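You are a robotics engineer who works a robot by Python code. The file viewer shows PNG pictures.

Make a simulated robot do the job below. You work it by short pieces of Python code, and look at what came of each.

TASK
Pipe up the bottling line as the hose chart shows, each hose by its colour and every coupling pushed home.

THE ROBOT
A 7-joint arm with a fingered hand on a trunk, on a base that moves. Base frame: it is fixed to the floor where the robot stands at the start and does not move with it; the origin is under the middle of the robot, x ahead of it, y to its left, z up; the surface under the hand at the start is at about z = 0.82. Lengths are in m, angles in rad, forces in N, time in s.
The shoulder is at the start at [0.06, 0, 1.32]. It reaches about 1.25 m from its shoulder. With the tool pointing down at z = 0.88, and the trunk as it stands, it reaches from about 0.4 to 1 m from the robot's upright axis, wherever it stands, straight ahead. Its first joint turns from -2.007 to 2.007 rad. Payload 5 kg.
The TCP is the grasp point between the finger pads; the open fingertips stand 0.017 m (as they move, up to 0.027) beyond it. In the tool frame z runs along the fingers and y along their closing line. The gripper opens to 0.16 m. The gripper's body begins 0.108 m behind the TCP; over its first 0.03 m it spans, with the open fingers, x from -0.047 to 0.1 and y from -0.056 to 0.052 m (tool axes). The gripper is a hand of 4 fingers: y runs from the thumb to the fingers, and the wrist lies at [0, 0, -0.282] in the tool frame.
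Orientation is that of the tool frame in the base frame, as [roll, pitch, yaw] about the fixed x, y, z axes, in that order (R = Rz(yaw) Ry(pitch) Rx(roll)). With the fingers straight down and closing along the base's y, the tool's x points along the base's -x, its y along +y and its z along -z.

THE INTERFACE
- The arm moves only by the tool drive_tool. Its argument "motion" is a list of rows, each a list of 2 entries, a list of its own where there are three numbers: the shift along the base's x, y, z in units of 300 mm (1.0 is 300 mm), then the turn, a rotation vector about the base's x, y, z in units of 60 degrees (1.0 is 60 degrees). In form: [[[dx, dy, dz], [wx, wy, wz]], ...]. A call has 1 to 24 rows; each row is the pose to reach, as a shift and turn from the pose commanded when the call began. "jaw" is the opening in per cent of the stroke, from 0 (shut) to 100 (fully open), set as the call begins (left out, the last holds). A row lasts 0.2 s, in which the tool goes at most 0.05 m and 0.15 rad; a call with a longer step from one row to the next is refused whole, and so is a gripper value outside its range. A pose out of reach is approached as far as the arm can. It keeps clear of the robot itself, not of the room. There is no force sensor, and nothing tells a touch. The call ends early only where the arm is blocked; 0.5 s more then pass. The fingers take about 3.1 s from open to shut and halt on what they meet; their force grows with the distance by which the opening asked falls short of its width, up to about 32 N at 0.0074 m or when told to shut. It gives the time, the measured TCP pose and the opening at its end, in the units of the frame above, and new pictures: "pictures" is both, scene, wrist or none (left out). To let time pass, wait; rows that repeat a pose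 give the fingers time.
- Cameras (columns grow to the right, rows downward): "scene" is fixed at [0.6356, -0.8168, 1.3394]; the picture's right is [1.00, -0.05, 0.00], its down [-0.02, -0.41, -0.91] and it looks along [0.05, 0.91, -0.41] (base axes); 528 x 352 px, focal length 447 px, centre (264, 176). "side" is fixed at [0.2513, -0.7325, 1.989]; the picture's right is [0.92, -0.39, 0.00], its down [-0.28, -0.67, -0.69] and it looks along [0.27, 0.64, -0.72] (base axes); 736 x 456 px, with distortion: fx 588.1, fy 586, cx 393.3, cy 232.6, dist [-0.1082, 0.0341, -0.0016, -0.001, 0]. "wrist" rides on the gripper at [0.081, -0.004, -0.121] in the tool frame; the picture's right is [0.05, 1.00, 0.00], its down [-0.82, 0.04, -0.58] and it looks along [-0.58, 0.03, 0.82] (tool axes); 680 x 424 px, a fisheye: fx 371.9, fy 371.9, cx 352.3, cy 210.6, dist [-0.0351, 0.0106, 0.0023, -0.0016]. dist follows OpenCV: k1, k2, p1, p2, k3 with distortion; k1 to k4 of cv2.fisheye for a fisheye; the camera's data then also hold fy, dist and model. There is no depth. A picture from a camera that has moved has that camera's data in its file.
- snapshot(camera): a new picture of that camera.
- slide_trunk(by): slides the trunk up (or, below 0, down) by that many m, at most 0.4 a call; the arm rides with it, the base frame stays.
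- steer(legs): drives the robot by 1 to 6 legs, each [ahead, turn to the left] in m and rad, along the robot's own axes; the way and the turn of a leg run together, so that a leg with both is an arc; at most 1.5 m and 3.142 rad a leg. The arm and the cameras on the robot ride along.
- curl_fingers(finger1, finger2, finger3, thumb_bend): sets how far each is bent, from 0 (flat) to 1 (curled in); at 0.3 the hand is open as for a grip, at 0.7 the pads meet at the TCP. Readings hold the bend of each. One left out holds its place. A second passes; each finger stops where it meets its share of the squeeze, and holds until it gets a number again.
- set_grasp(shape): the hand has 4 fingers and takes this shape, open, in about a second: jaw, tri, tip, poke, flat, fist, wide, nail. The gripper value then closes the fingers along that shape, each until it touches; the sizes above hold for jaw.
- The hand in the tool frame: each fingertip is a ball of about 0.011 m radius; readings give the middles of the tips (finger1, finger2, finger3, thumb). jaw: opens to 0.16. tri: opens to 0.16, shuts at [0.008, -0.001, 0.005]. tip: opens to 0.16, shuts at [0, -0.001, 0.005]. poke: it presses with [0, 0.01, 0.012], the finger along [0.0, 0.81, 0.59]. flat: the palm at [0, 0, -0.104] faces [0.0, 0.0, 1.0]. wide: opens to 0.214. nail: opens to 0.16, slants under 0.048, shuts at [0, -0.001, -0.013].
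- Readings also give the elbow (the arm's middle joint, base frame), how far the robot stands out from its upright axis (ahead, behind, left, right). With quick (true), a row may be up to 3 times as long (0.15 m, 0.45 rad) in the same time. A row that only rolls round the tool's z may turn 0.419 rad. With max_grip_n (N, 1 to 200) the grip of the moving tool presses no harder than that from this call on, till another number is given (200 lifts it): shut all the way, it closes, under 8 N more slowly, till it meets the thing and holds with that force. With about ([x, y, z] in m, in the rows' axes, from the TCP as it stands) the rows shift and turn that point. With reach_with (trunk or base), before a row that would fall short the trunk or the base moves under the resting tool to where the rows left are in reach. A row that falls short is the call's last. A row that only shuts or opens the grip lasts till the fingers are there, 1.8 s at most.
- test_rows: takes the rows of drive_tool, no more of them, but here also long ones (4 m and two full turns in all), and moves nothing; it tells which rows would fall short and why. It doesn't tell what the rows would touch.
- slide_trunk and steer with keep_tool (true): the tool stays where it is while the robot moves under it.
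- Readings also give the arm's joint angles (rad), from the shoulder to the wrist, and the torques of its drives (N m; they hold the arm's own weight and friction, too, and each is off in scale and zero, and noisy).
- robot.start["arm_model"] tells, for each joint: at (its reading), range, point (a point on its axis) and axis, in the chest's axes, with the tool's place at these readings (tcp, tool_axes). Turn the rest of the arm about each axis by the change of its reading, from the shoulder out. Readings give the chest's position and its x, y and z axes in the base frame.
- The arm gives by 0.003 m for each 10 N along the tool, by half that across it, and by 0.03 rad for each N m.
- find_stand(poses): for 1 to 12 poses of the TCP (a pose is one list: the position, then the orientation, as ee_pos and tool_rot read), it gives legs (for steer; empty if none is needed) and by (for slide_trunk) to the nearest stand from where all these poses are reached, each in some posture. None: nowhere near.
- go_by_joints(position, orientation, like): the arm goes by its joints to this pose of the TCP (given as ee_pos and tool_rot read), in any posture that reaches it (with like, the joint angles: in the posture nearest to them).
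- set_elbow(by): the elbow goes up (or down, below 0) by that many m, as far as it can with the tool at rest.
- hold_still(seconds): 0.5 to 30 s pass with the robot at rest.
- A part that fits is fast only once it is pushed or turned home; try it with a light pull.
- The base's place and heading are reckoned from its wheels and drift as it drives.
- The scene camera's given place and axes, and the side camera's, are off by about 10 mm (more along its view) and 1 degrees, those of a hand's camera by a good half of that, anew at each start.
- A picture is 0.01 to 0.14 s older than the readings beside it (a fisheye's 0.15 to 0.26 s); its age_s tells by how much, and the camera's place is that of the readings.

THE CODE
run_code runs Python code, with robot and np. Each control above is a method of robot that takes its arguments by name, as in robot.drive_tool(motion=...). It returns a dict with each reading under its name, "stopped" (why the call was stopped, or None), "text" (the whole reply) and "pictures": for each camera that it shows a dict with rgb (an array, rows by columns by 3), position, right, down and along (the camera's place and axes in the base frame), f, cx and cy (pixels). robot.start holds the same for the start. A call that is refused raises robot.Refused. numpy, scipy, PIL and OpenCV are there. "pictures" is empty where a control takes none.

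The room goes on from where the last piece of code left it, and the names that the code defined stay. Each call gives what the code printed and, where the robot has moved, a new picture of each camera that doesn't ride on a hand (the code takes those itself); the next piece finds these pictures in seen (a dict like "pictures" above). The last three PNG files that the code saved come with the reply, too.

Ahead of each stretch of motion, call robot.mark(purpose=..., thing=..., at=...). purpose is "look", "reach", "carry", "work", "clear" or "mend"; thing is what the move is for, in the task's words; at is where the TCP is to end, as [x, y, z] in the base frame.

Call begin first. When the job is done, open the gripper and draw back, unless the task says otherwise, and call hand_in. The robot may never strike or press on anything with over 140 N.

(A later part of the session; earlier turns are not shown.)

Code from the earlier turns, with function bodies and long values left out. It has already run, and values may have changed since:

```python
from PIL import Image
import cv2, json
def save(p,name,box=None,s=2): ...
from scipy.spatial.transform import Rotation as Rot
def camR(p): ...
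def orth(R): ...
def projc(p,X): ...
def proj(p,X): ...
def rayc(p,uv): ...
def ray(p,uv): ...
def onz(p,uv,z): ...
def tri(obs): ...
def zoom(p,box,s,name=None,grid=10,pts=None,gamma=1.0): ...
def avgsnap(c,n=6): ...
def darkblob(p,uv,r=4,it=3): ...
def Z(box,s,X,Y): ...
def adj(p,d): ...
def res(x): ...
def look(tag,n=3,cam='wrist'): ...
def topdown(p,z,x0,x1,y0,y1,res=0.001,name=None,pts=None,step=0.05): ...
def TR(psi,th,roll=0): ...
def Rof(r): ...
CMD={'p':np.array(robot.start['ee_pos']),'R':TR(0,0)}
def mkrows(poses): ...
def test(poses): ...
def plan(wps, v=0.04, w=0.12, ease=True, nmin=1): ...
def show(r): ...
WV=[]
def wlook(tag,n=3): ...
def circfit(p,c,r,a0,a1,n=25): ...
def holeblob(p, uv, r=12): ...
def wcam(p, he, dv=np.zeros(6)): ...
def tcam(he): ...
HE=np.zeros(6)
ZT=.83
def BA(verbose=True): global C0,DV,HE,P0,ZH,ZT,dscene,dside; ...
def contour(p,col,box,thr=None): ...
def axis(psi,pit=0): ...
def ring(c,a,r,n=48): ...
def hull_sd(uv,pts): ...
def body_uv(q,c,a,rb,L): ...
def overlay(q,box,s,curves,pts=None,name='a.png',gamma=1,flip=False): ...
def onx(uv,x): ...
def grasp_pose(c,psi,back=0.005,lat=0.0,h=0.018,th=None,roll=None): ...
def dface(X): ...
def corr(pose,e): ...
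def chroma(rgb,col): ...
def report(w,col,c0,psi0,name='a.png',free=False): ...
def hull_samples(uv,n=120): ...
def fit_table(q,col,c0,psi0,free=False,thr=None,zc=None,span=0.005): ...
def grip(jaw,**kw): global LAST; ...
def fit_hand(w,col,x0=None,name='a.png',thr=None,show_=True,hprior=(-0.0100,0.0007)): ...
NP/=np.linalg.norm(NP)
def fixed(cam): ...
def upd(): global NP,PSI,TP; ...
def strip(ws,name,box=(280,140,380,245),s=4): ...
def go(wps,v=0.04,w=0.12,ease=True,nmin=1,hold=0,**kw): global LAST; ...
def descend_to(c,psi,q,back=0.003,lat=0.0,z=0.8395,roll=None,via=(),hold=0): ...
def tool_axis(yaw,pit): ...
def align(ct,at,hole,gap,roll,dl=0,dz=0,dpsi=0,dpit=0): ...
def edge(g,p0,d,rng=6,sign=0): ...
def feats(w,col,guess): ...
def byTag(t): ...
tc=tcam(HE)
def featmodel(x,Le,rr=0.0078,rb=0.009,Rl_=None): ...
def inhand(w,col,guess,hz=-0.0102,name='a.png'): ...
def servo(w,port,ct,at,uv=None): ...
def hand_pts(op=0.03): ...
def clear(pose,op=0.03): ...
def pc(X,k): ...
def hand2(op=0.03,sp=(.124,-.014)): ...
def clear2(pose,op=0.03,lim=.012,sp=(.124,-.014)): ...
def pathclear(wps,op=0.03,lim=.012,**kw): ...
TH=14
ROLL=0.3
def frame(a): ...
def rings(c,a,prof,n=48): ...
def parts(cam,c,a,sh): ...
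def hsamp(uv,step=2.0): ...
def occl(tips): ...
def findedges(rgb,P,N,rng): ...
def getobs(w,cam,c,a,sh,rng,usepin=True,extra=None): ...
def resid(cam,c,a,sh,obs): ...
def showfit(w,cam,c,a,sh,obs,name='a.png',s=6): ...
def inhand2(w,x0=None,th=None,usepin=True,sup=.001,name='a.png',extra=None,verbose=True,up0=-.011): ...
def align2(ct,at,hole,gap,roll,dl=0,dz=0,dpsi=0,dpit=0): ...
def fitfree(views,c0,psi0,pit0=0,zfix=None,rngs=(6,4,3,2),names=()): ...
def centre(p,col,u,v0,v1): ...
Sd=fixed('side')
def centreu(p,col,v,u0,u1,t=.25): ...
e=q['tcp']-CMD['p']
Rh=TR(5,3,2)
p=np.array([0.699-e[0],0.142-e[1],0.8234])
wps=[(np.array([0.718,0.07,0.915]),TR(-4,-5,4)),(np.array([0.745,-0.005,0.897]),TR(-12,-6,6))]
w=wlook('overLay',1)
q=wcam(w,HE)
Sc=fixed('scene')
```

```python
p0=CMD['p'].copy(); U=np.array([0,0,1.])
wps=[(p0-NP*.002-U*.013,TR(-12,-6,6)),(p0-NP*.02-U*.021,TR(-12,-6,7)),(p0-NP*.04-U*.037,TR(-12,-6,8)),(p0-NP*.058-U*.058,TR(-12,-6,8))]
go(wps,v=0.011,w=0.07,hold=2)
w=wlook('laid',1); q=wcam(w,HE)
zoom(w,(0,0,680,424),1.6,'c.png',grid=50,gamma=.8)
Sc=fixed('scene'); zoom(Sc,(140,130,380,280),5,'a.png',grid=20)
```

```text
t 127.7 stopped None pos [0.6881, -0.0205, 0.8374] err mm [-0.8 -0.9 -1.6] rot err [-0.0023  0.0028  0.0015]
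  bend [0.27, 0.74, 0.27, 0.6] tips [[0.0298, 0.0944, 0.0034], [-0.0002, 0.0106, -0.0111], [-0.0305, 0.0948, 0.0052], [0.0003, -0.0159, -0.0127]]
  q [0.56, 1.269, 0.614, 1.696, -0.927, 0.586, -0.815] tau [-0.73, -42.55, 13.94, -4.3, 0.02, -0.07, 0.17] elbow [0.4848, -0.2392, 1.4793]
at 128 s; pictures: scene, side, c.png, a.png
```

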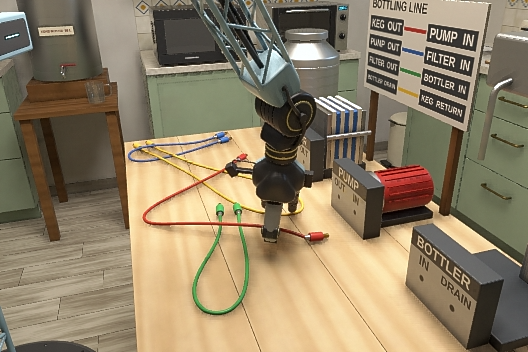

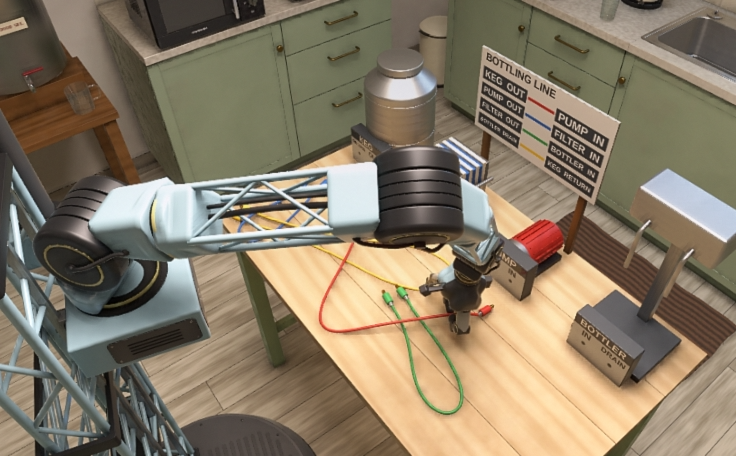

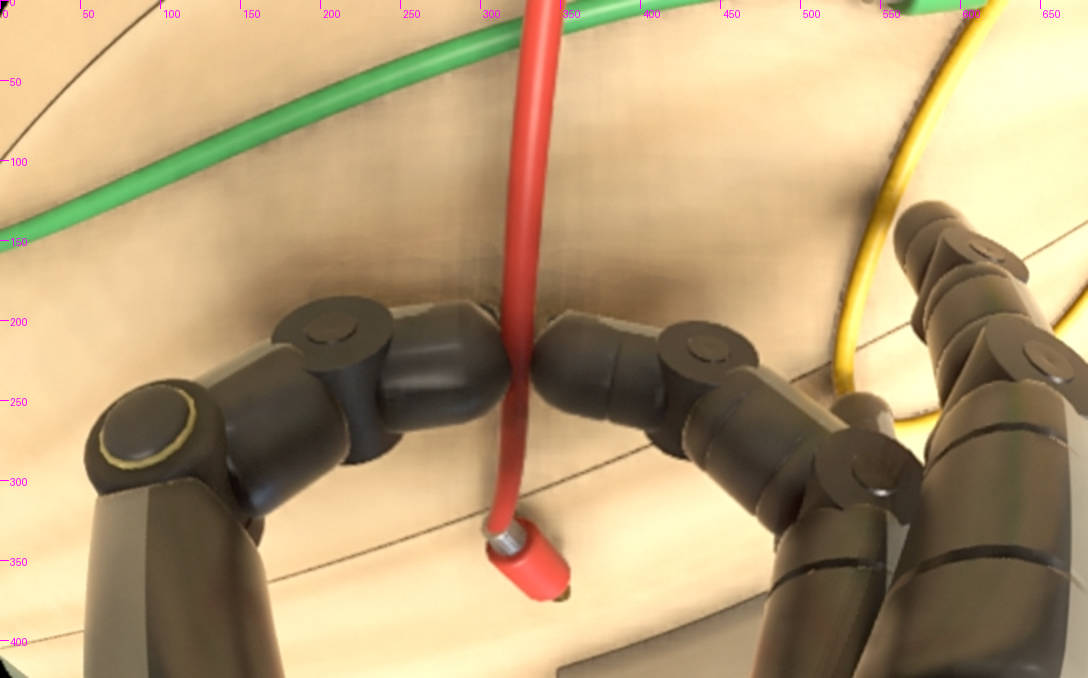

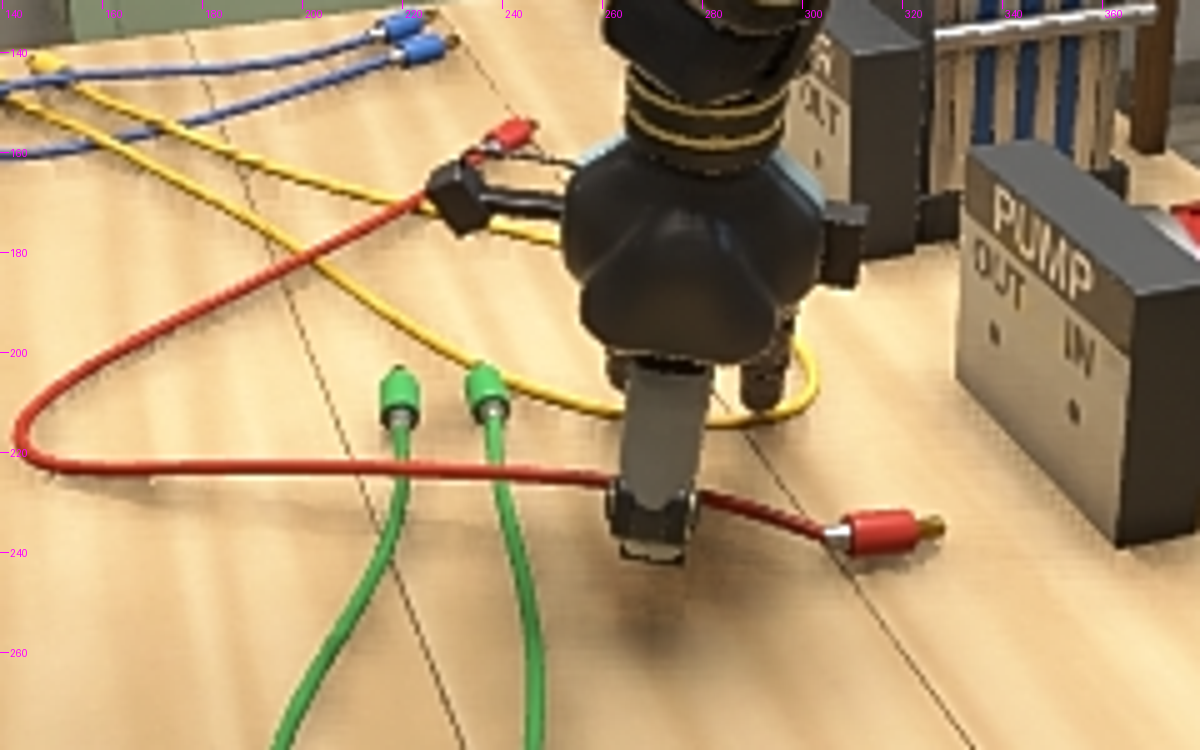

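```python
c0,a_,rb,L_,psi0,e_,pts=fit_table(q,'red',np.array([0.782,-0.022]),18,False,span=0.0075); print(c0,psi0,e_)
def gpose(c,psi,back=.0025,lat=0.,z=.8232,th=None,roll=None):
    R=TR(psi,TH if th is None else th,ROLL if roll is None else roll); a=axis(psi); l=np.array([-a[1],a[0],0])
    off=R@np.array([0,-.0015,-.013]); p=np.array([c[0]-off[0],c[1]-off[1],0])-back*a+lat*l; p[2]=z; return p,R
TH=6; ROLL=1.5
robot.mark(purpose='reach',thing='red hose coupling',at=[float(c0[0]),float(c0[1]),0.823])
go([(CMD['p']+[0,0,-.001],CMD['R'])],hold=1,jaw=18)
wps=[(CMD['p']+[0.012,-0.002,0.016],TR(-8,-4,7)),gpose(c0,psi0,z=.851)]
print(pathclear(wps,lim=.02))
go(wps,v=0.022,w=0.1,hold=2)
w=wlook('aboveR2b'); q=wcam(w,HE)
c0,a_,rb,L_,psi0,e_,pts=fit_table(q,'red',c0,psi0,False,span=0.005)
x=fitfree([(w,q)],c0,psi0,zfix=ZT+.0091,rngs=(4,3,2),names=['a.png']); print(x, q['tcp']-CMD['p'])
zoom(w,(0,0,680,424),1.6,'c.png',grid=50,gamma=.8)
```

```text
[ 0.7918 -0.0319  0.8294] 202.8611895486792 1.8217772819758606
t 128.6 stopped None pos [0.6881, -0.0202, 0.8369] err mm [-0.8 -0.6 -1.1] rot err [-0.0023  0.0028  0.0015]
  bend [0.03, 0.68, 0.02, 0.52] tips [[0.0302, 0.1217, -0.0126], [-0.0005, 0.0244, -0.0118], [-0.0295, 0.1239, -0.0141], [0.0002, -0.0271, -0.0144]]
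  q [0.56, 1.271, 0.614, 1.695, -0.927, 0.586, -0.817] tau [-0.51, -43.1, 13.54, -5.24, 0.18, -0.14, 0.26] elbow [0.4848, -0.2392, 1.4793]
{'pump/f3': (-11.9, [0.755, -0.029, 0.854]), 'pump/f1': (-12.4, [0.779, -0.032, 0.853]), 'motor/f3': (6.4, [0.76, -0.029, 0.854]), 'motor/f1': (-9.5, [0.775, -0.031, 0.853]), 'pump/cam': (8.5, [0.794, -0.033, 0.851]), 'motor/cam': (8.5, [0.794, -0.033, 0.851]), 'pump/palm': (19.5, [0.793, -0.033, 0.852])}
t 135.4 stopped None pos [0.7938, -0.0322, 0.85] err mm [ 0.2  0.9 -1. ] rot err [ 0.0021 -0.0031  0.0027]
  bend [0.02, 0.68, 0.01, 0.53] tips [[0.0308, 0.1249, -0.015], [-0.0005, 0.0244, -0.0118], [-0.0302, 0.1254, -0.0158], [0.0002, -0.0271, -0.0144]]
  q [0.017, 1.21, -0.003, 1.388, -0.106, 0.628, 1.241] tau [0.06, -49.5, 0.76, -8.29, -0.19, 0.08, 0.39] elbow [0.542, -0.0079, 1.5012]
[  0.7872  -0.038    0.8295 185.0711   0.0253] [ 0.0008 -0.0001 -0.002 ]
at 135 s; pictures: scene, side, a.png, c.png
```

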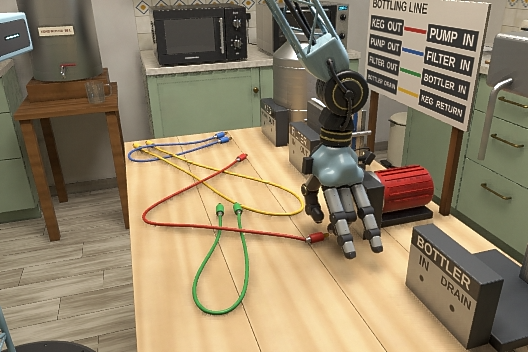

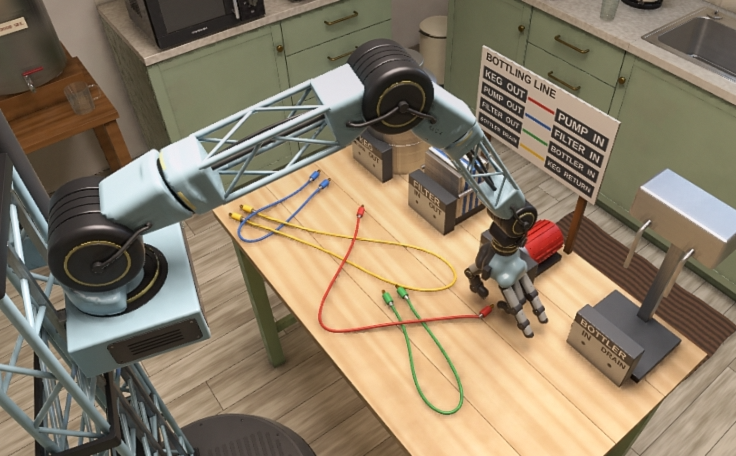

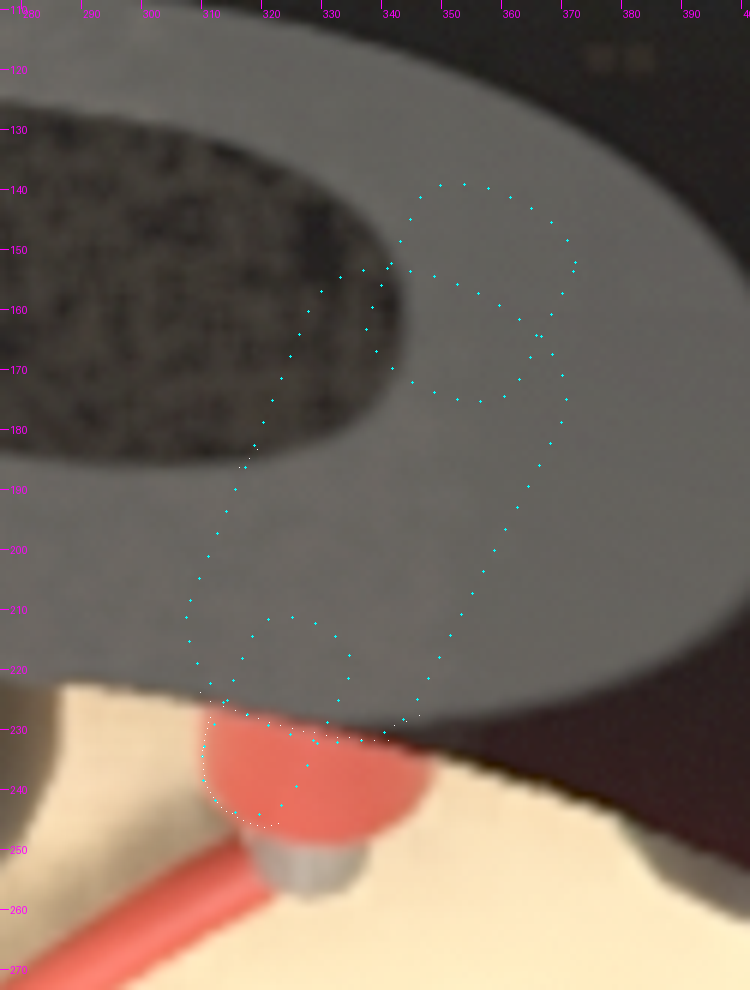

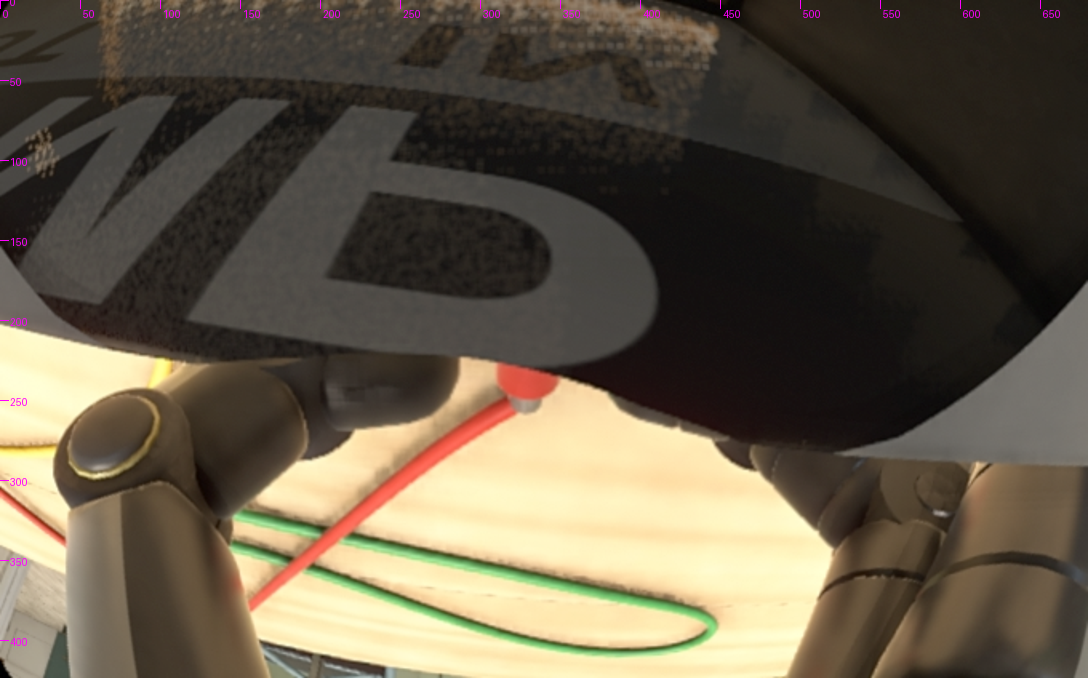

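```python
Sc2=fixed('scene'); Sd2=fixed('side')
Wd=Image.new('RGB',(1440,1100))
Wd.paste(zoom(Sc,(320,140,440,250),6,None,grid=20),(0,0)); Wd.paste(zoom(Sc2,(320,140,440,250),6,None,grid=20),(720,0))
Wd.paste(zoom(Sd,(460,210,580,310),6,None,grid=20).crop((0,0,720,440)),(0,660)); Wd.paste(zoom(Sd2,(460,210,580,310),6,None,grid=20).crop((0,0,720,440)),(720,660)); Wd.save('a.png')
g=lambda p,b:p['rgb'][b[1]:b[3],b[0]:b[2]].astype(np.float32).mean(2)
print(cv2.phaseCorrelate(g(Sc,(388,158,440,228)),g(Sc2,(388,158,440,228))))
print(cv2.phaseCorrelate(g(Sd,(538,215,580,275)),g(Sd2,(538,215,580,275))))
print(clear2((CMD['p'],CMD['R']),lim=.03))
```

```text
((-0.011010212500636385, 0.017645489460811348), 0.9996375890425694)
((0.5001588298472939, -0.02253749535704941), 1.0050718683445896)
{'pump/palm': 20.5, 'pump/cam': 8.5, 'pump/f1': 17.5, 'motor/cam': 8.5}
at 135 s; pictures: a.png
```

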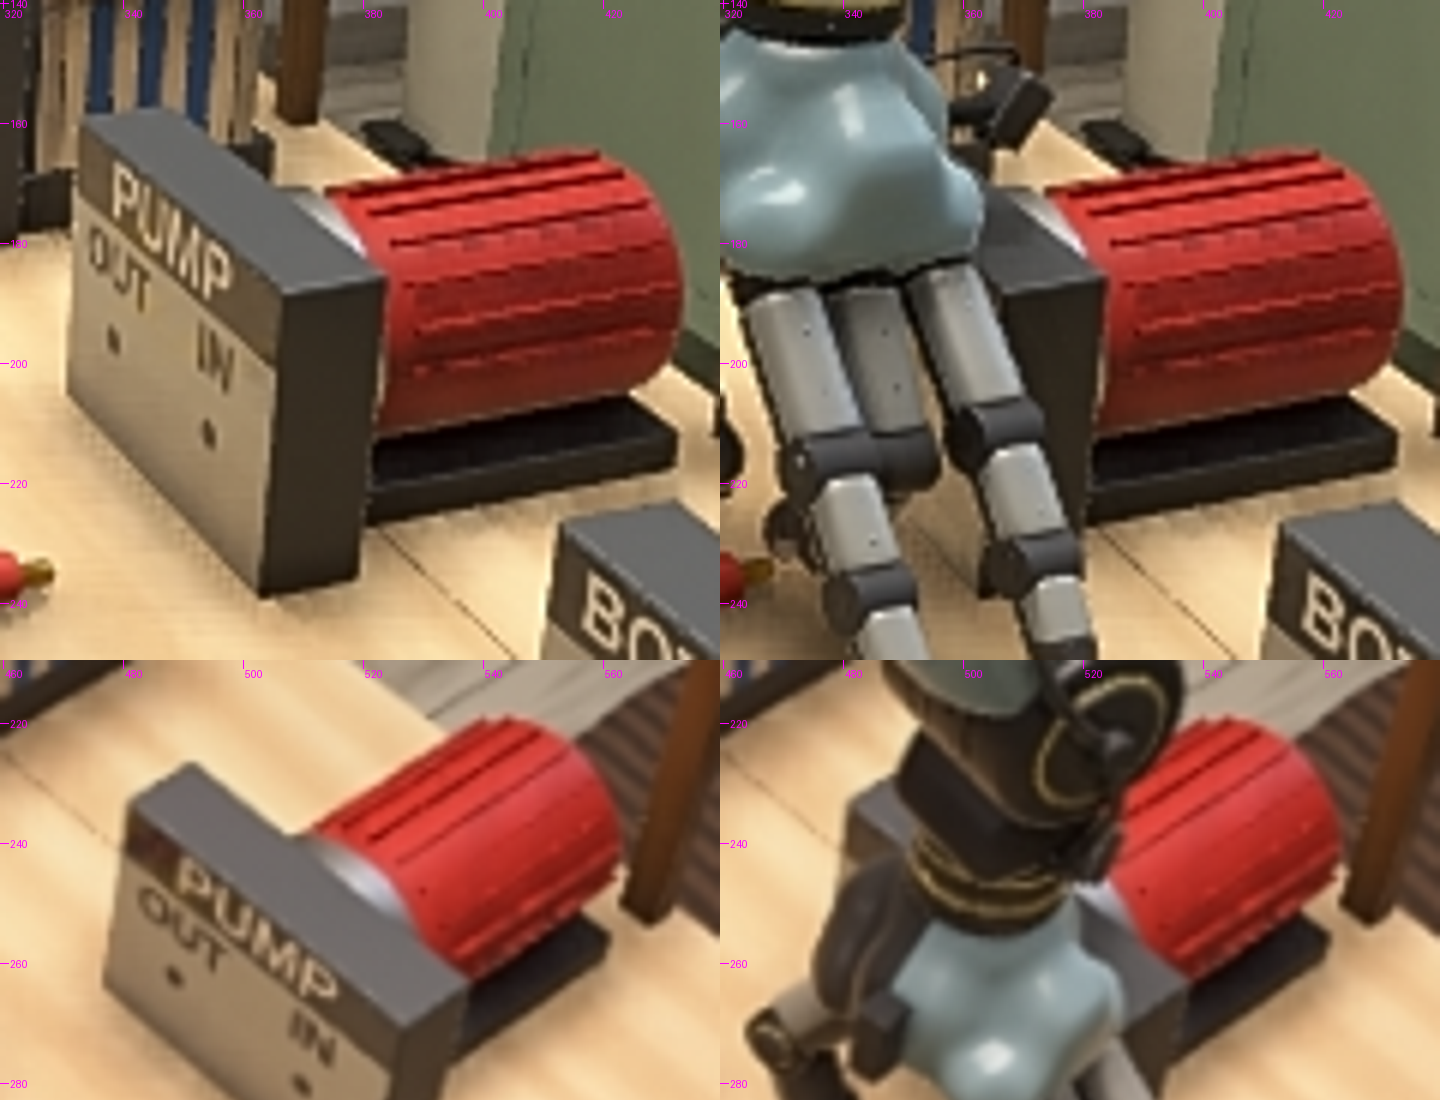

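```python
SHAPE='nail'
def hand2(op=0.03,sp=(.125,-.015)):
    h=op/2
    if SHAPE=='nail':
        th=[(0,-h-.0135,-.0138,.0132),(0,-h-.044,-.025,.0150),(0,-h-.060,-.058,.0165),(0,-.042,-.11,.016)]
        f2=[(0,h+.0105,-.012,.0112),(0,h+.036,-.022,.0125),(0,h+.052,-.056,.0135),(0,.035,-.11,.0135)]
    else:
        th=[(0,-h-.0135,.004,.0132),(0,-h-.0225,-.021,.0145),(0,-.062,-.056,.0165),(0,-.042,-.11,.016)]
        f2=[(0,h+.011,.006,.0112),(0,h+.028,-.014,.0125),(0,.055,-.054,.0135),(0,.035,-.11,.0135)]
    ch={'thumb':th,'f2':f2,
        'f1':[(.03,sp[0],sp[1],.0112),(.03,.035,-.11,.0135)],'f3':[(-.03,sp[0],sp[1],.0112),(-.03,.035,-.11,.0135)],
        'cam':[(.085,-.02,-.123,.015),(.085,.02,-.123,.015)],
        'palm':[(-.037,-.046,-.118,.01),(-.037,.042,-.118,.01),(.04,.042,-.118,.01),(.04,-.046,-.118,.01),(-.037,-.046,-.118,.01)],
        'box':[(-.055,0,-.145,.013),(-.055,0,-.165,.013)],
        'body':[(0,0,-.16,.055),(0,0,-.29,.055)]}
    P=[];N=[]
    for n,k in ch.items():
        k=np.array(k)
        for i in range(len(k)-1):
            for t in np.linspace(0,1,12): P.append(k[i]*(1-t)+k[i+1]*t); N.append(n)
    return np.array(P),np.array(N)
def tableclear(wps,op=.03,sp=(.125,-.015)):
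    P,N=hand2(op,sp); out={}
    for p,R in plan(wps,.008,.04,False):
        d=p[2]+P[:,:3]@R[2]-P[:,3]-ZT-.0018
        for n in set(N): out[n]=min(out.get(n,9),round(float(d[N==n].min())*1000,1))
    return {k:v for k,v in out.items() if v<6}
def heading(R): return np.degrees(np.arctan2(-R[0,1],R[1,1]))
def sgo(wps,op=.03,sp=(.125,-.015),minc=3,mint=-1.5,turn=60,**kw):
    pc_=pathclear(wps,op=op,sp=sp); tc_=tableclear(wps,op,sp)
    Rs=[CMD['R']]+[R for p,R in wps]; ang=sum(np.degrees(Rot.from_matrix(b@a.T).magnitude()) for a,b in zip(Rs,Rs[1:]))
    if pc_ or tc_: print('near:',pc_,'table:',tc_)
    assert all(v[0]>=minc for v in pc_.values()) and all(v>=mint for v in tc_.values()) and ang<turn,'unsafe (turn %.0f)'%ang
    return go(wps,**kw)
_ft=fit_table
def fit_table(q,col,c0,psi0,*a,**k):
    r=list(_ft(q,col,c0,psi0,*a,**k)); r[4]=psi0+(r[4]-psi0+90)%180-90; r[1]=axis(r[4]); return tuple(r)
x=fitfree([(Sc2,Sc2),(Sd2,Sd2)],np.array([0.79,-0.026,ZT+.009]),25,zfix=ZT+.0091,names=['a.png','b.png']); print(x)
c0=x[:3]; psi0=x[3]
wps=[(np.array([0.772,-0.036,0.90]),TR(206,5,1)),(np.array([0.745,-0.036,0.952]),TR(245,3,1)),(np.array([0.742,-0.034,0.955]),TR(320,3,1)),(np.array([0.76,-0.032,0.905]),TR(368,5,1.5)),gpose(c0,psi0,z=.853)]
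print(pathclear(wps,lim=.03),tableclear(wps))
```

```text
[  0.7938  -0.0173   0.8295 -11.8458   0.0003]
{'pump/palm': (29.6, [0.79, -0.034, 0.859]), 'pump/cam': (17.2, [0.79, -0.034, 0.859]), 'pump/f1': (15.7, [0.744, -0.036, 0.953]), 'motor/cam': (17.9, [0.79, -0.034, 0.859]), 'motor/f1': (29.5, [0.743, -0.036, 0.954]), 'pump/f3': (-11.6, [0.793, -0.015, 0.853]), 'motor/f3': (19.6, [0.793, -0.015, 0.853])} {}
at 135 s; pictures: a.png, b.png
```

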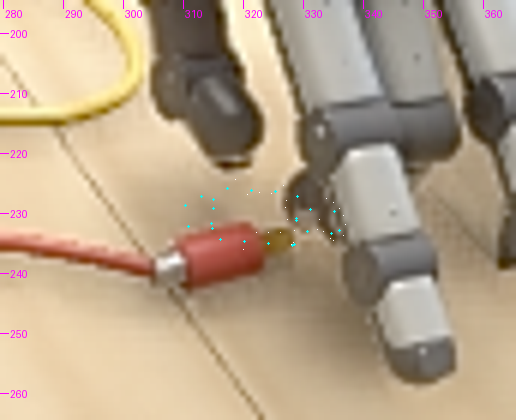

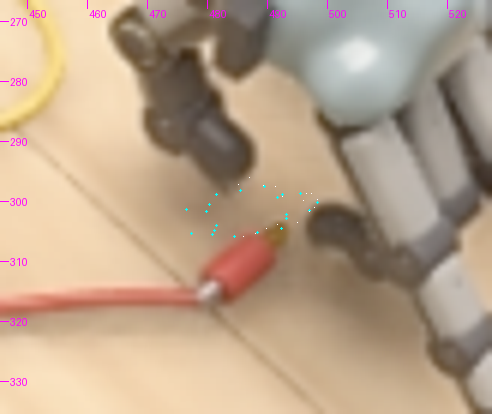

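```python
def frompicks(p,uf,ut):
    F=onz(p,np.array(uf,float),ZT+.009); T=onz(p,np.array(ut,float),ZT+.009); d=T-F
    return F+d*(.0240/.0548),np.degrees(np.arctan2(d[1],d[0])),np.linalg.norm(d)
print(frompicks(Sc2,(305.8,239),(328,234.5))); print(frompicks(Sd2,(479.5,316),(492.5,304.5)))
c0,psi0,_=frompicks(Sd2,(479.5,316),(492.5,304.5))
x=fitfree([(Sc2,Sc2),(Sd2,Sd2)],c0,psi0,zfix=ZT+.0091,names=['a.png','b.png']); print(x)
c0=x[:3]; psi0=x[3]
wps=[(np.array([0.772,-0.036,0.90]),TR(206,5,1)),(np.array([0.742,-0.04,0.952]),TR(245,3,1)),(np.array([0.738,-0.04,0.955]),TR(320,3,1)),(np.array([0.752,-0.043,0.905]),TR(372,5,1.5)),gpose(c0,psi0,z=.853)]
print(pathclear(wps,lim=.03),tableclear(wps))
ps=plan(wps,.04,.14); print(len(ps)); print(test(ps[-24:] if len(ps)<=24 else ps[1::2]))
```

```text
(array([ 0.7767, -0.0414,  0.8294]), 16.42879792113606, 0.05040769902391552)
(array([ 0.7772, -0.0406,  0.8294]), 21.126625662218654, 0.04985870850745571)
[ 0.7755 -0.0418  0.8294 20.0504 -0.0056]
{'pump/palm': (29.6, [0.79, -0.034, 0.859]), 'pump/cam': (17.2, [0.79, -0.034, 0.859]), 'pump/f1': (16.2, [0.741, -0.04, 0.953]), 'motor/cam': (17.9, [0.79, -0.034, 0.859]), 'pump/f3': (20.9, [0.739, -0.04, 0.955])} {}
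25
every row is in reach
fingertips at the last pose, as now bent (base frame): [[0.698, 0.068, 0.888], [0.757, -0.019, 0.886], [0.755, 0.085, 0.894], [0.772, -0.069, 0.886]]
at 135 s; pictures: scene, side, a.png, b.png
```

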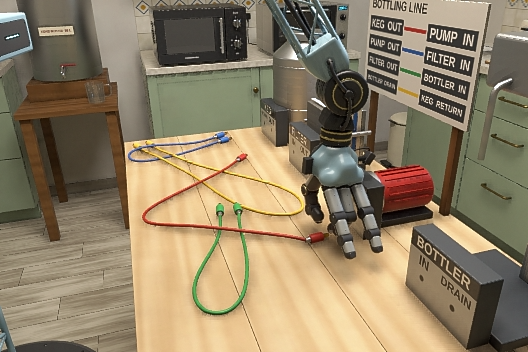

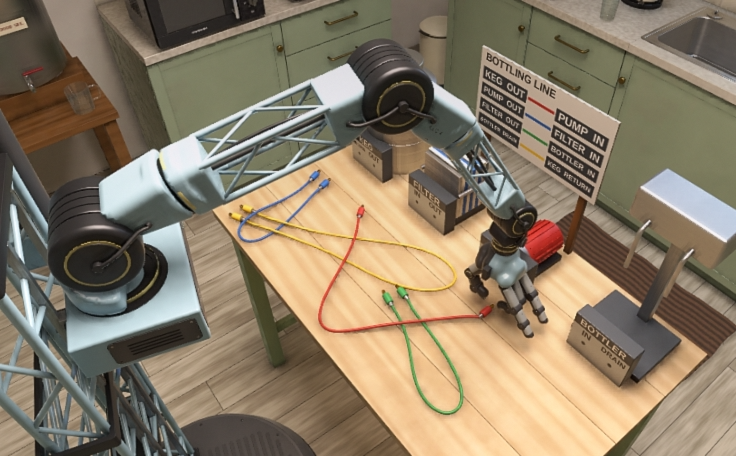

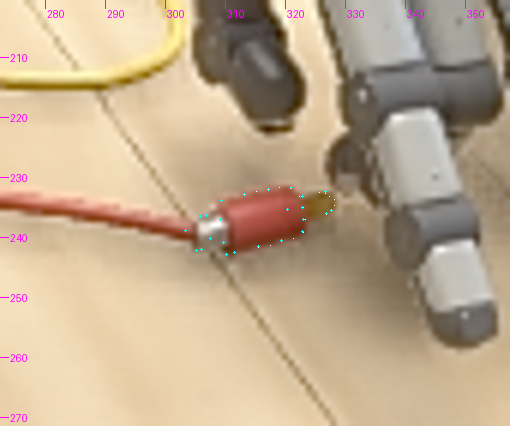

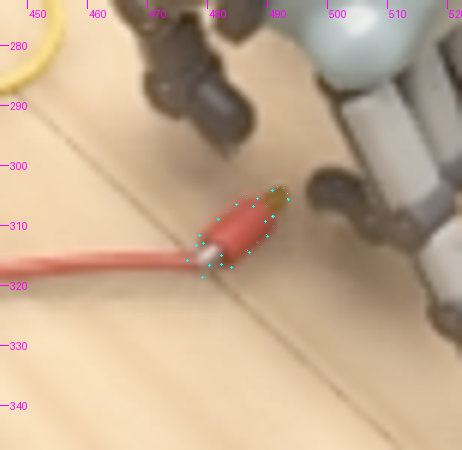

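```python
ROLL=2.1
wps[-1]=gpose(c0,psi0,z=.851)
robot.mark(purpose='mend',thing='red hose coupling',at=[float(c0[0]),float(c0[1]),0.823])
sgo(wps,turn=200,v=0.035,w=0.14,hold=2)
w=wlook('aboveR2c'); q=wcam(w,HE)
c0,a_,rb,L_,psi0,e_,pts=fit_table(q,'red',c0,psi0,False,span=0.005); print(c0,psi0,e_)
x=fitfree([(w,q)],c0,psi0,zfix=ZT+.0091,rngs=(4,3,2),names=['a.png']); print(x, q['tcp']-CMD['p'])
zoom(w,(0,0,680,424),1.6,'c.png',grid=50,gamma=.8)
```

```text
t 141.4 stopped None pos [0.7743, -0.0404, 0.8487] err mm [ 0.6 -0.1 -2.3] rot err [-0.0017 -0.002  -0.0007]
  bend [0.01, 0.68, 0.01, 0.53] tips [[0.0308, 0.1249, -0.015], [-0.0005, 0.0244, -0.0118], [-0.0302, 0.1254, -0.0158], [0.0002, -0.0271, -0.0144]]
  q [0.524, 1.272, 0.618, 1.595, -1.112, 0.557, -1.225] tau [-1.17, -45.44, 13.06, -4.7, -0.08, -0.29, 0.21] elbow [0.4935, -0.2228, 1.4793]
[ 0.7743 -0.0395  0.8294] 19.79980678588055 1.069801513182153
[ 0.7753 -0.0393  0.8294 19.5082 -0.0238] [ 0.0005 -0.0001 -0.0018]
at 141 s; pictures: scene, side, a.png, c.png
```

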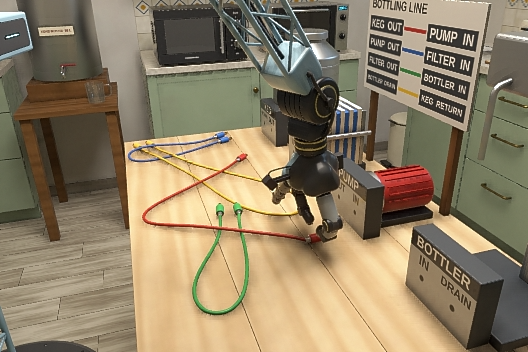

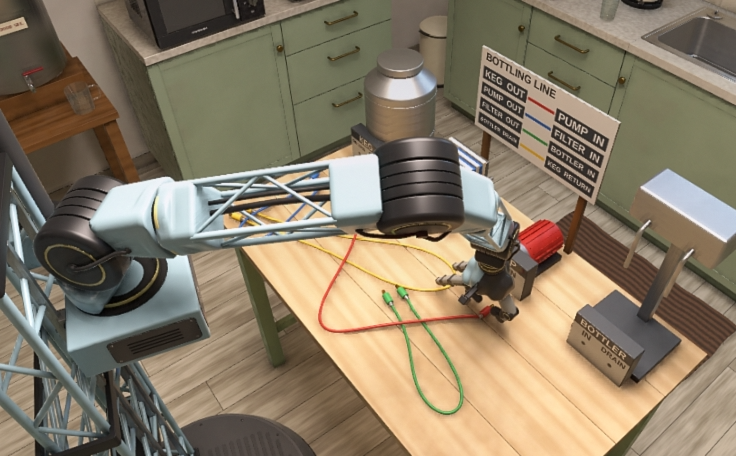

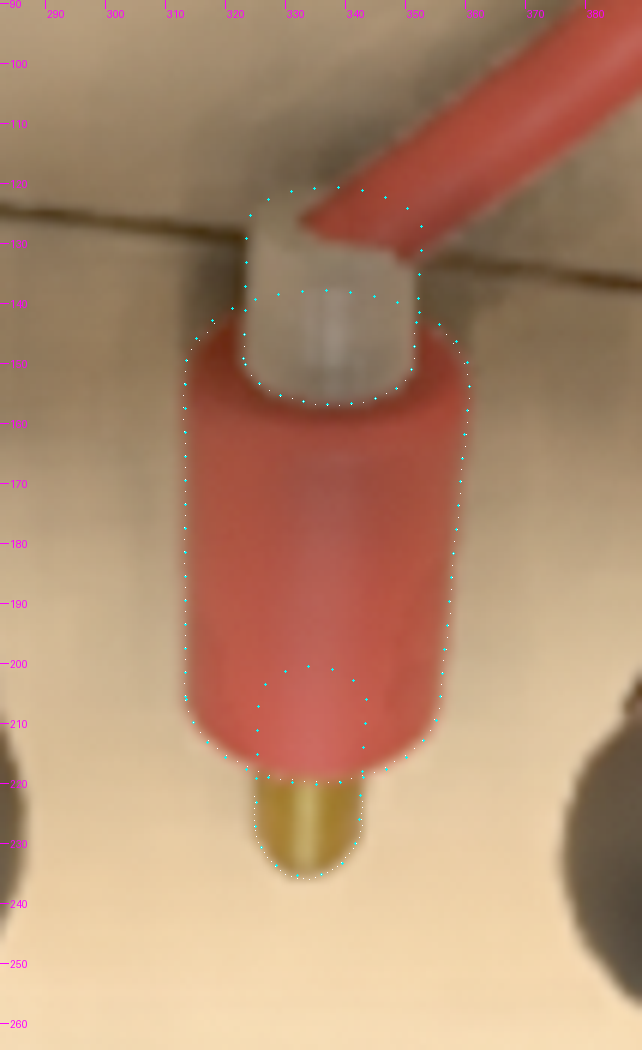

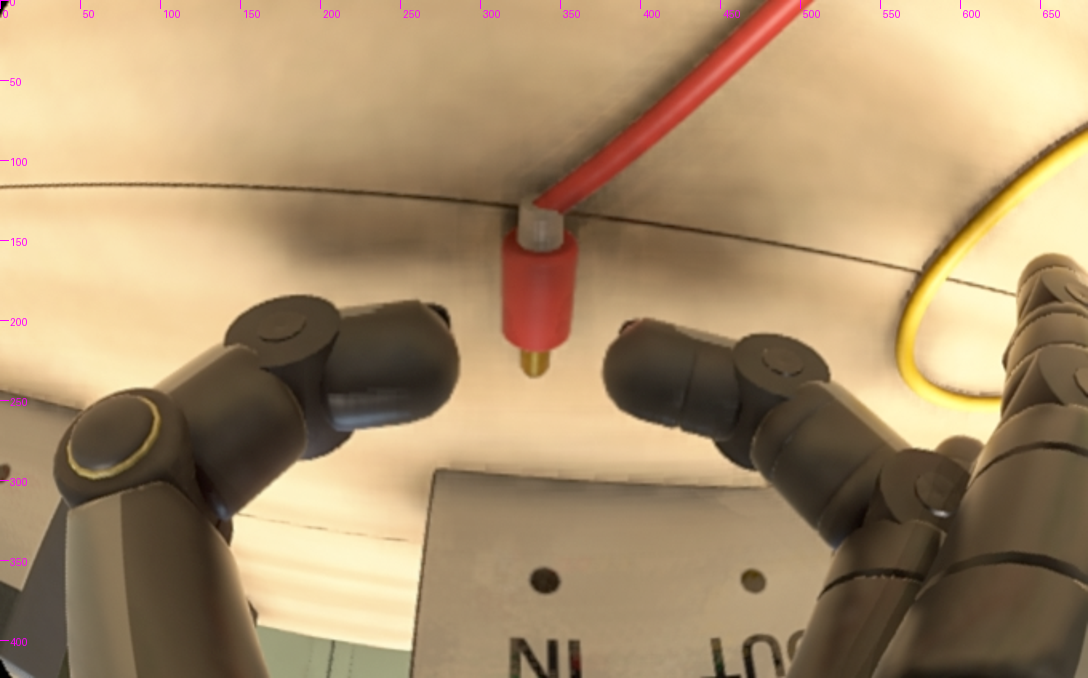

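```python
c0=x[:3]; psi0=x[3]; e=q['tcp']-CMD['p']; e[2]=0
p,R=gpose(c0,psi0,back=.003,z=.8226)
sgo([(p-e,R)],v=0.012,hold=1,mint=-2.5)
w=wlook('atR2c'); q=wcam(w,HE)
for i in (1,3,0):
    T=q['tcp']+q['Rtool']@w['tips'][i]; d=T-c0; a=axis(psi0); print(i,'along',round(d@a,4),'lat',round(d@np.array([-a[1],a[0],0]),4),'h',round(T[2]-ZT,4))
zoom(w,(200,130,470,330),4.5,'b.png',grid=20,gamma=.6)
grip(0,max_grip_n=8)
w=wlook('gripR2c')
zoom(w,(200,130,470,330),4.5,'c.png',grid=20,gamma=.6)
```

```text
near: {} table: {'f2': 2.1, 'thumb': -0.1, 'f1': 5.6}
t 142.6 stopped None pos [0.7737, -0.0368, 0.8207] err mm [ 1.   1.  -1.9] rot err [-0.0014  0.0034 -0.0021]
  bend [0.01, 0.68, 0.01, 0.53] tips [[0.0308, 0.1249, -0.015], [-0.0005, 0.0244, -0.0118], [-0.0302, 0.1254, -0.0158], [0.0002, -0.0271, -0.0144]]
  q [0.499, 1.311, 0.588, 1.569, -1.126, 0.527, -1.204] tau [-0.29, -44.8, 12.42, -4.65, -0.02, -0.29, 0.18] elbow [0.5029, -0.213, 1.461]
1 along -0.0019 lat 0.0263 h 0.0132
3 along -0.0029 lat -0.0252 h 0.0139
0 along -0.0333 lat 0.1268 h 0.0168
t 144.1 stopped None pos [0.7722, -0.037, 0.8214] err mm [-0.5  0.8 -1.2] rot err [ 0.003   0.0028 -0.0007]
  bend [0.07, 0.73, 0.1, 0.56] tips [[0.0304, 0.1185, -0.0097], [0.0002, 0.0147, -0.0133], [-0.0295, 0.1138, -0.0065], [0.0003, -0.0206, -0.0142]]
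  q [0.503, 1.311, 0.592, 1.569, -1.121, 0.531, -1.21] tau [0.76, -44.96, 12.82, -6.39, -0.19, -0.2, 0.3] elbow [0.5033, -0.2152, 1.4594]
  width 0.0139
at 144 s; pictures: scene, side, b.png, c.png
```

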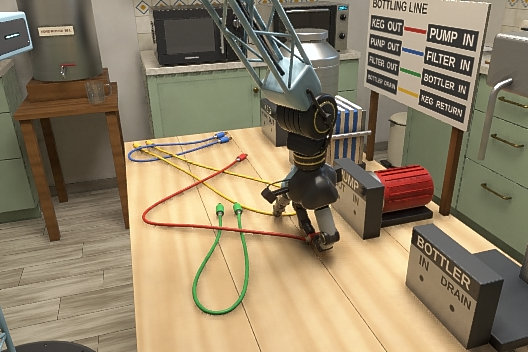

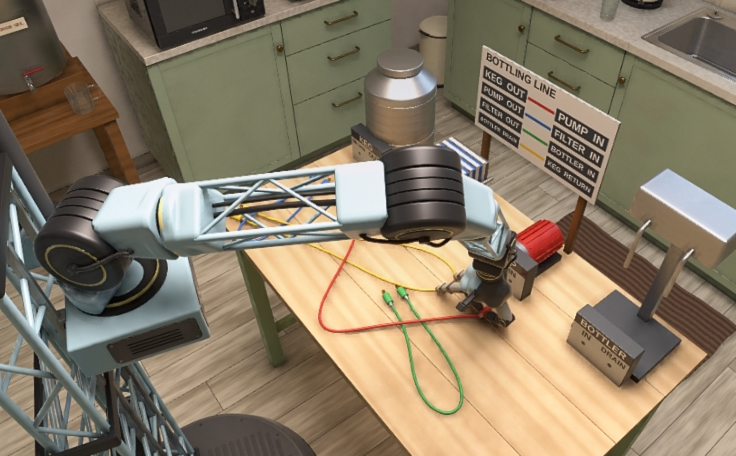

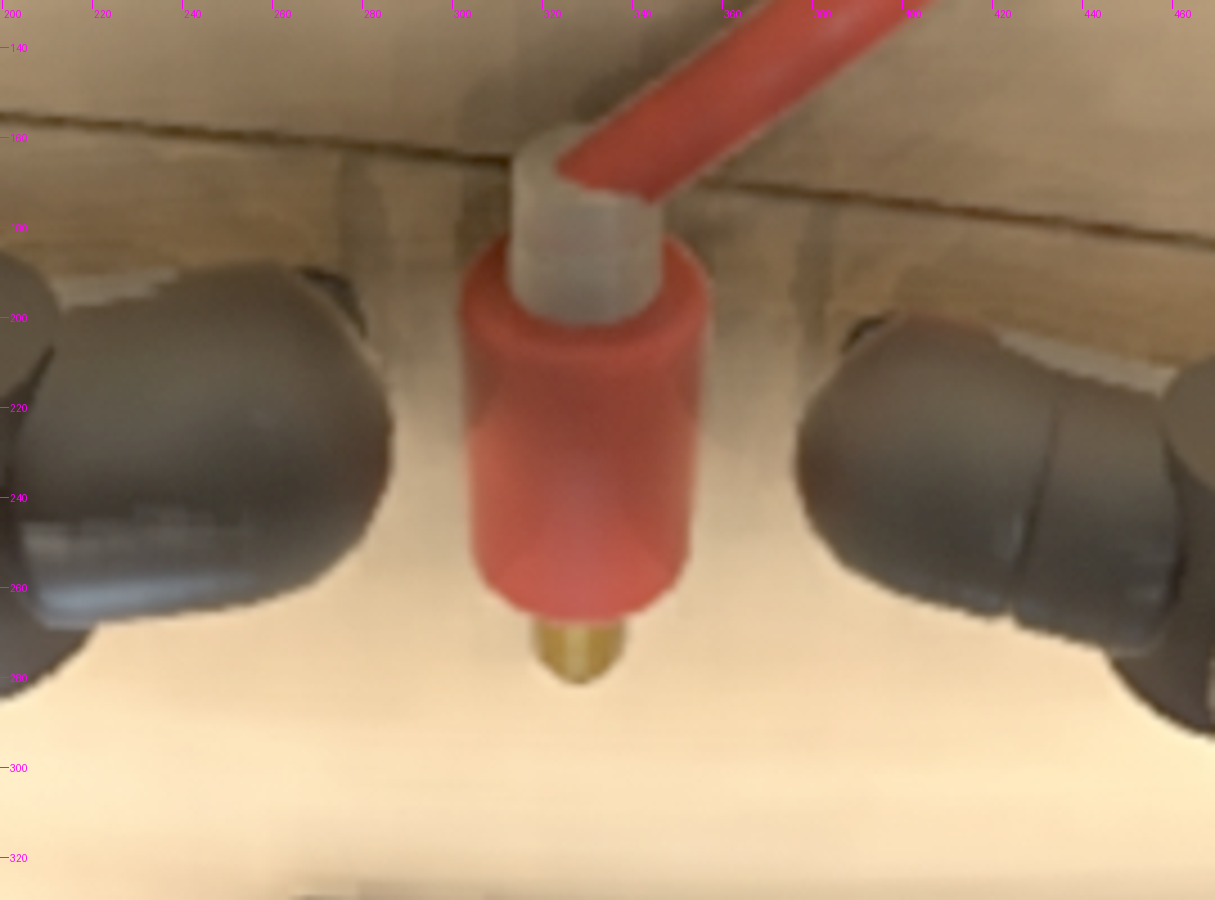

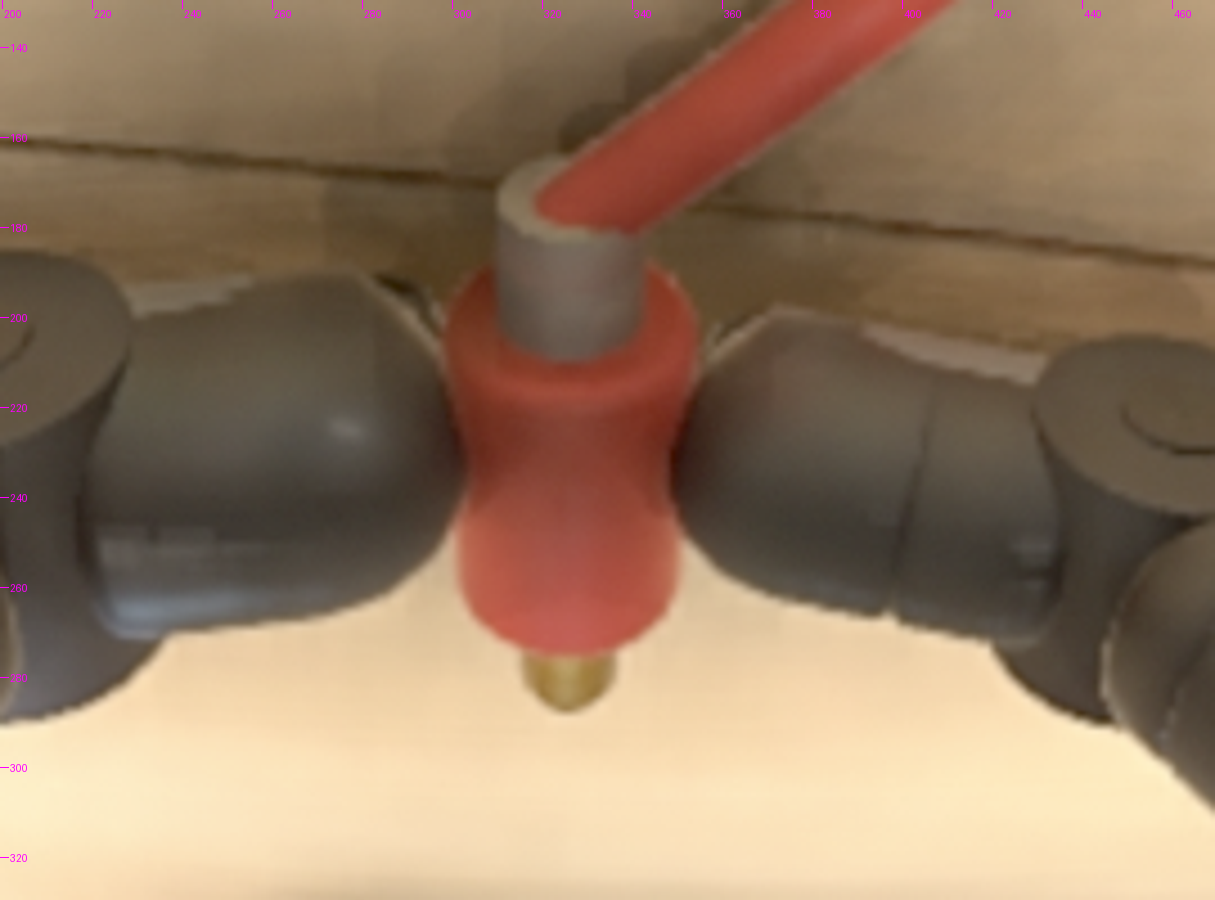

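```python
robot.mark(purpose='carry',thing='red hose coupling to PUMP IN',at=[0.848,-0.005,0.862])
go([(CMD['p']+[0,0,.016],TR(psi0,6,4)),(CMD['p']+[0.006,0.012,.04],TR(psi0-2,6,10))],v=0.01,w=0.06,hold=2)
w=wlook('liftR2c')
def occl(tips):
    out=[]; d=np.random.RandomState(0).randn(200,3); d/=np.linalg.norm(d,axis=1)[:,None]
    for i,r,dy in((1,.012,1),(3,.0138,-1)):
        t=np.array(tips[i]); k=np.array([0,dy*.025,-.008]) if t[2]<-.004 else np.array([0,dy*.014,-.022])
        out.append(proj(tc,np.vstack([t+d*r,t+k+d*r])))
    return out
for t,nm in (('atR2c',None),('gripR2c',None),('liftR2c','a.png')):
    ct,at,xh=inhand2({k['tag']:k for k in WV}[t],x0=[.003,-.001,.008,0,0],sup=.002,name=nm)
zoom(w,(200,130,470,330),4.5,'c.png',grid=20,gamma=.6)
```

```text
t 145.8 stopped None pos [0.7794, -0.0259, 0.8607] err mm [ 0.7 -0.1 -1.9] rot err [-0.0028 -0.0007 -0.002 ]
  bend [0.27, 0.73, 0.27, 0.57] tips [[0.0301, 0.0939, 0.0051], [0.0006, 0.0145, -0.0121], [-0.0299, 0.095, 0.0045], [0.0003, -0.0206, -0.0142]]
  q [0.607, 1.325, 0.731, 1.552, -0.983, 0.62, -1.354] tau [-0.37, -44.4, 16.87, -4.23, 0.11, -0.48, 0.25] elbow [0.4807, -0.2564, 1.4586]
in hand fwd,left,up [ 1.4 -1.1  6.4] yaw 0.1 pitch 0.2 tip [32.2 -1.   6.4] res 0.20 [105, 33, 31]
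in hand fwd,left,up [ 3.4 -1.9  8. ] yaw 0.2 pitch 0.5 tip [34.2 -1.8  8.3] res 0.19 [43, 32, 32]
in hand fwd,left,up [ 3.8 -1.8  7.1] yaw 0.2 pitch 0.7 tip [34.6 -1.7  7.5] res 0.20 [43, 33, 31]
at 146 s; pictures: scene, side, a.png, c.png
```

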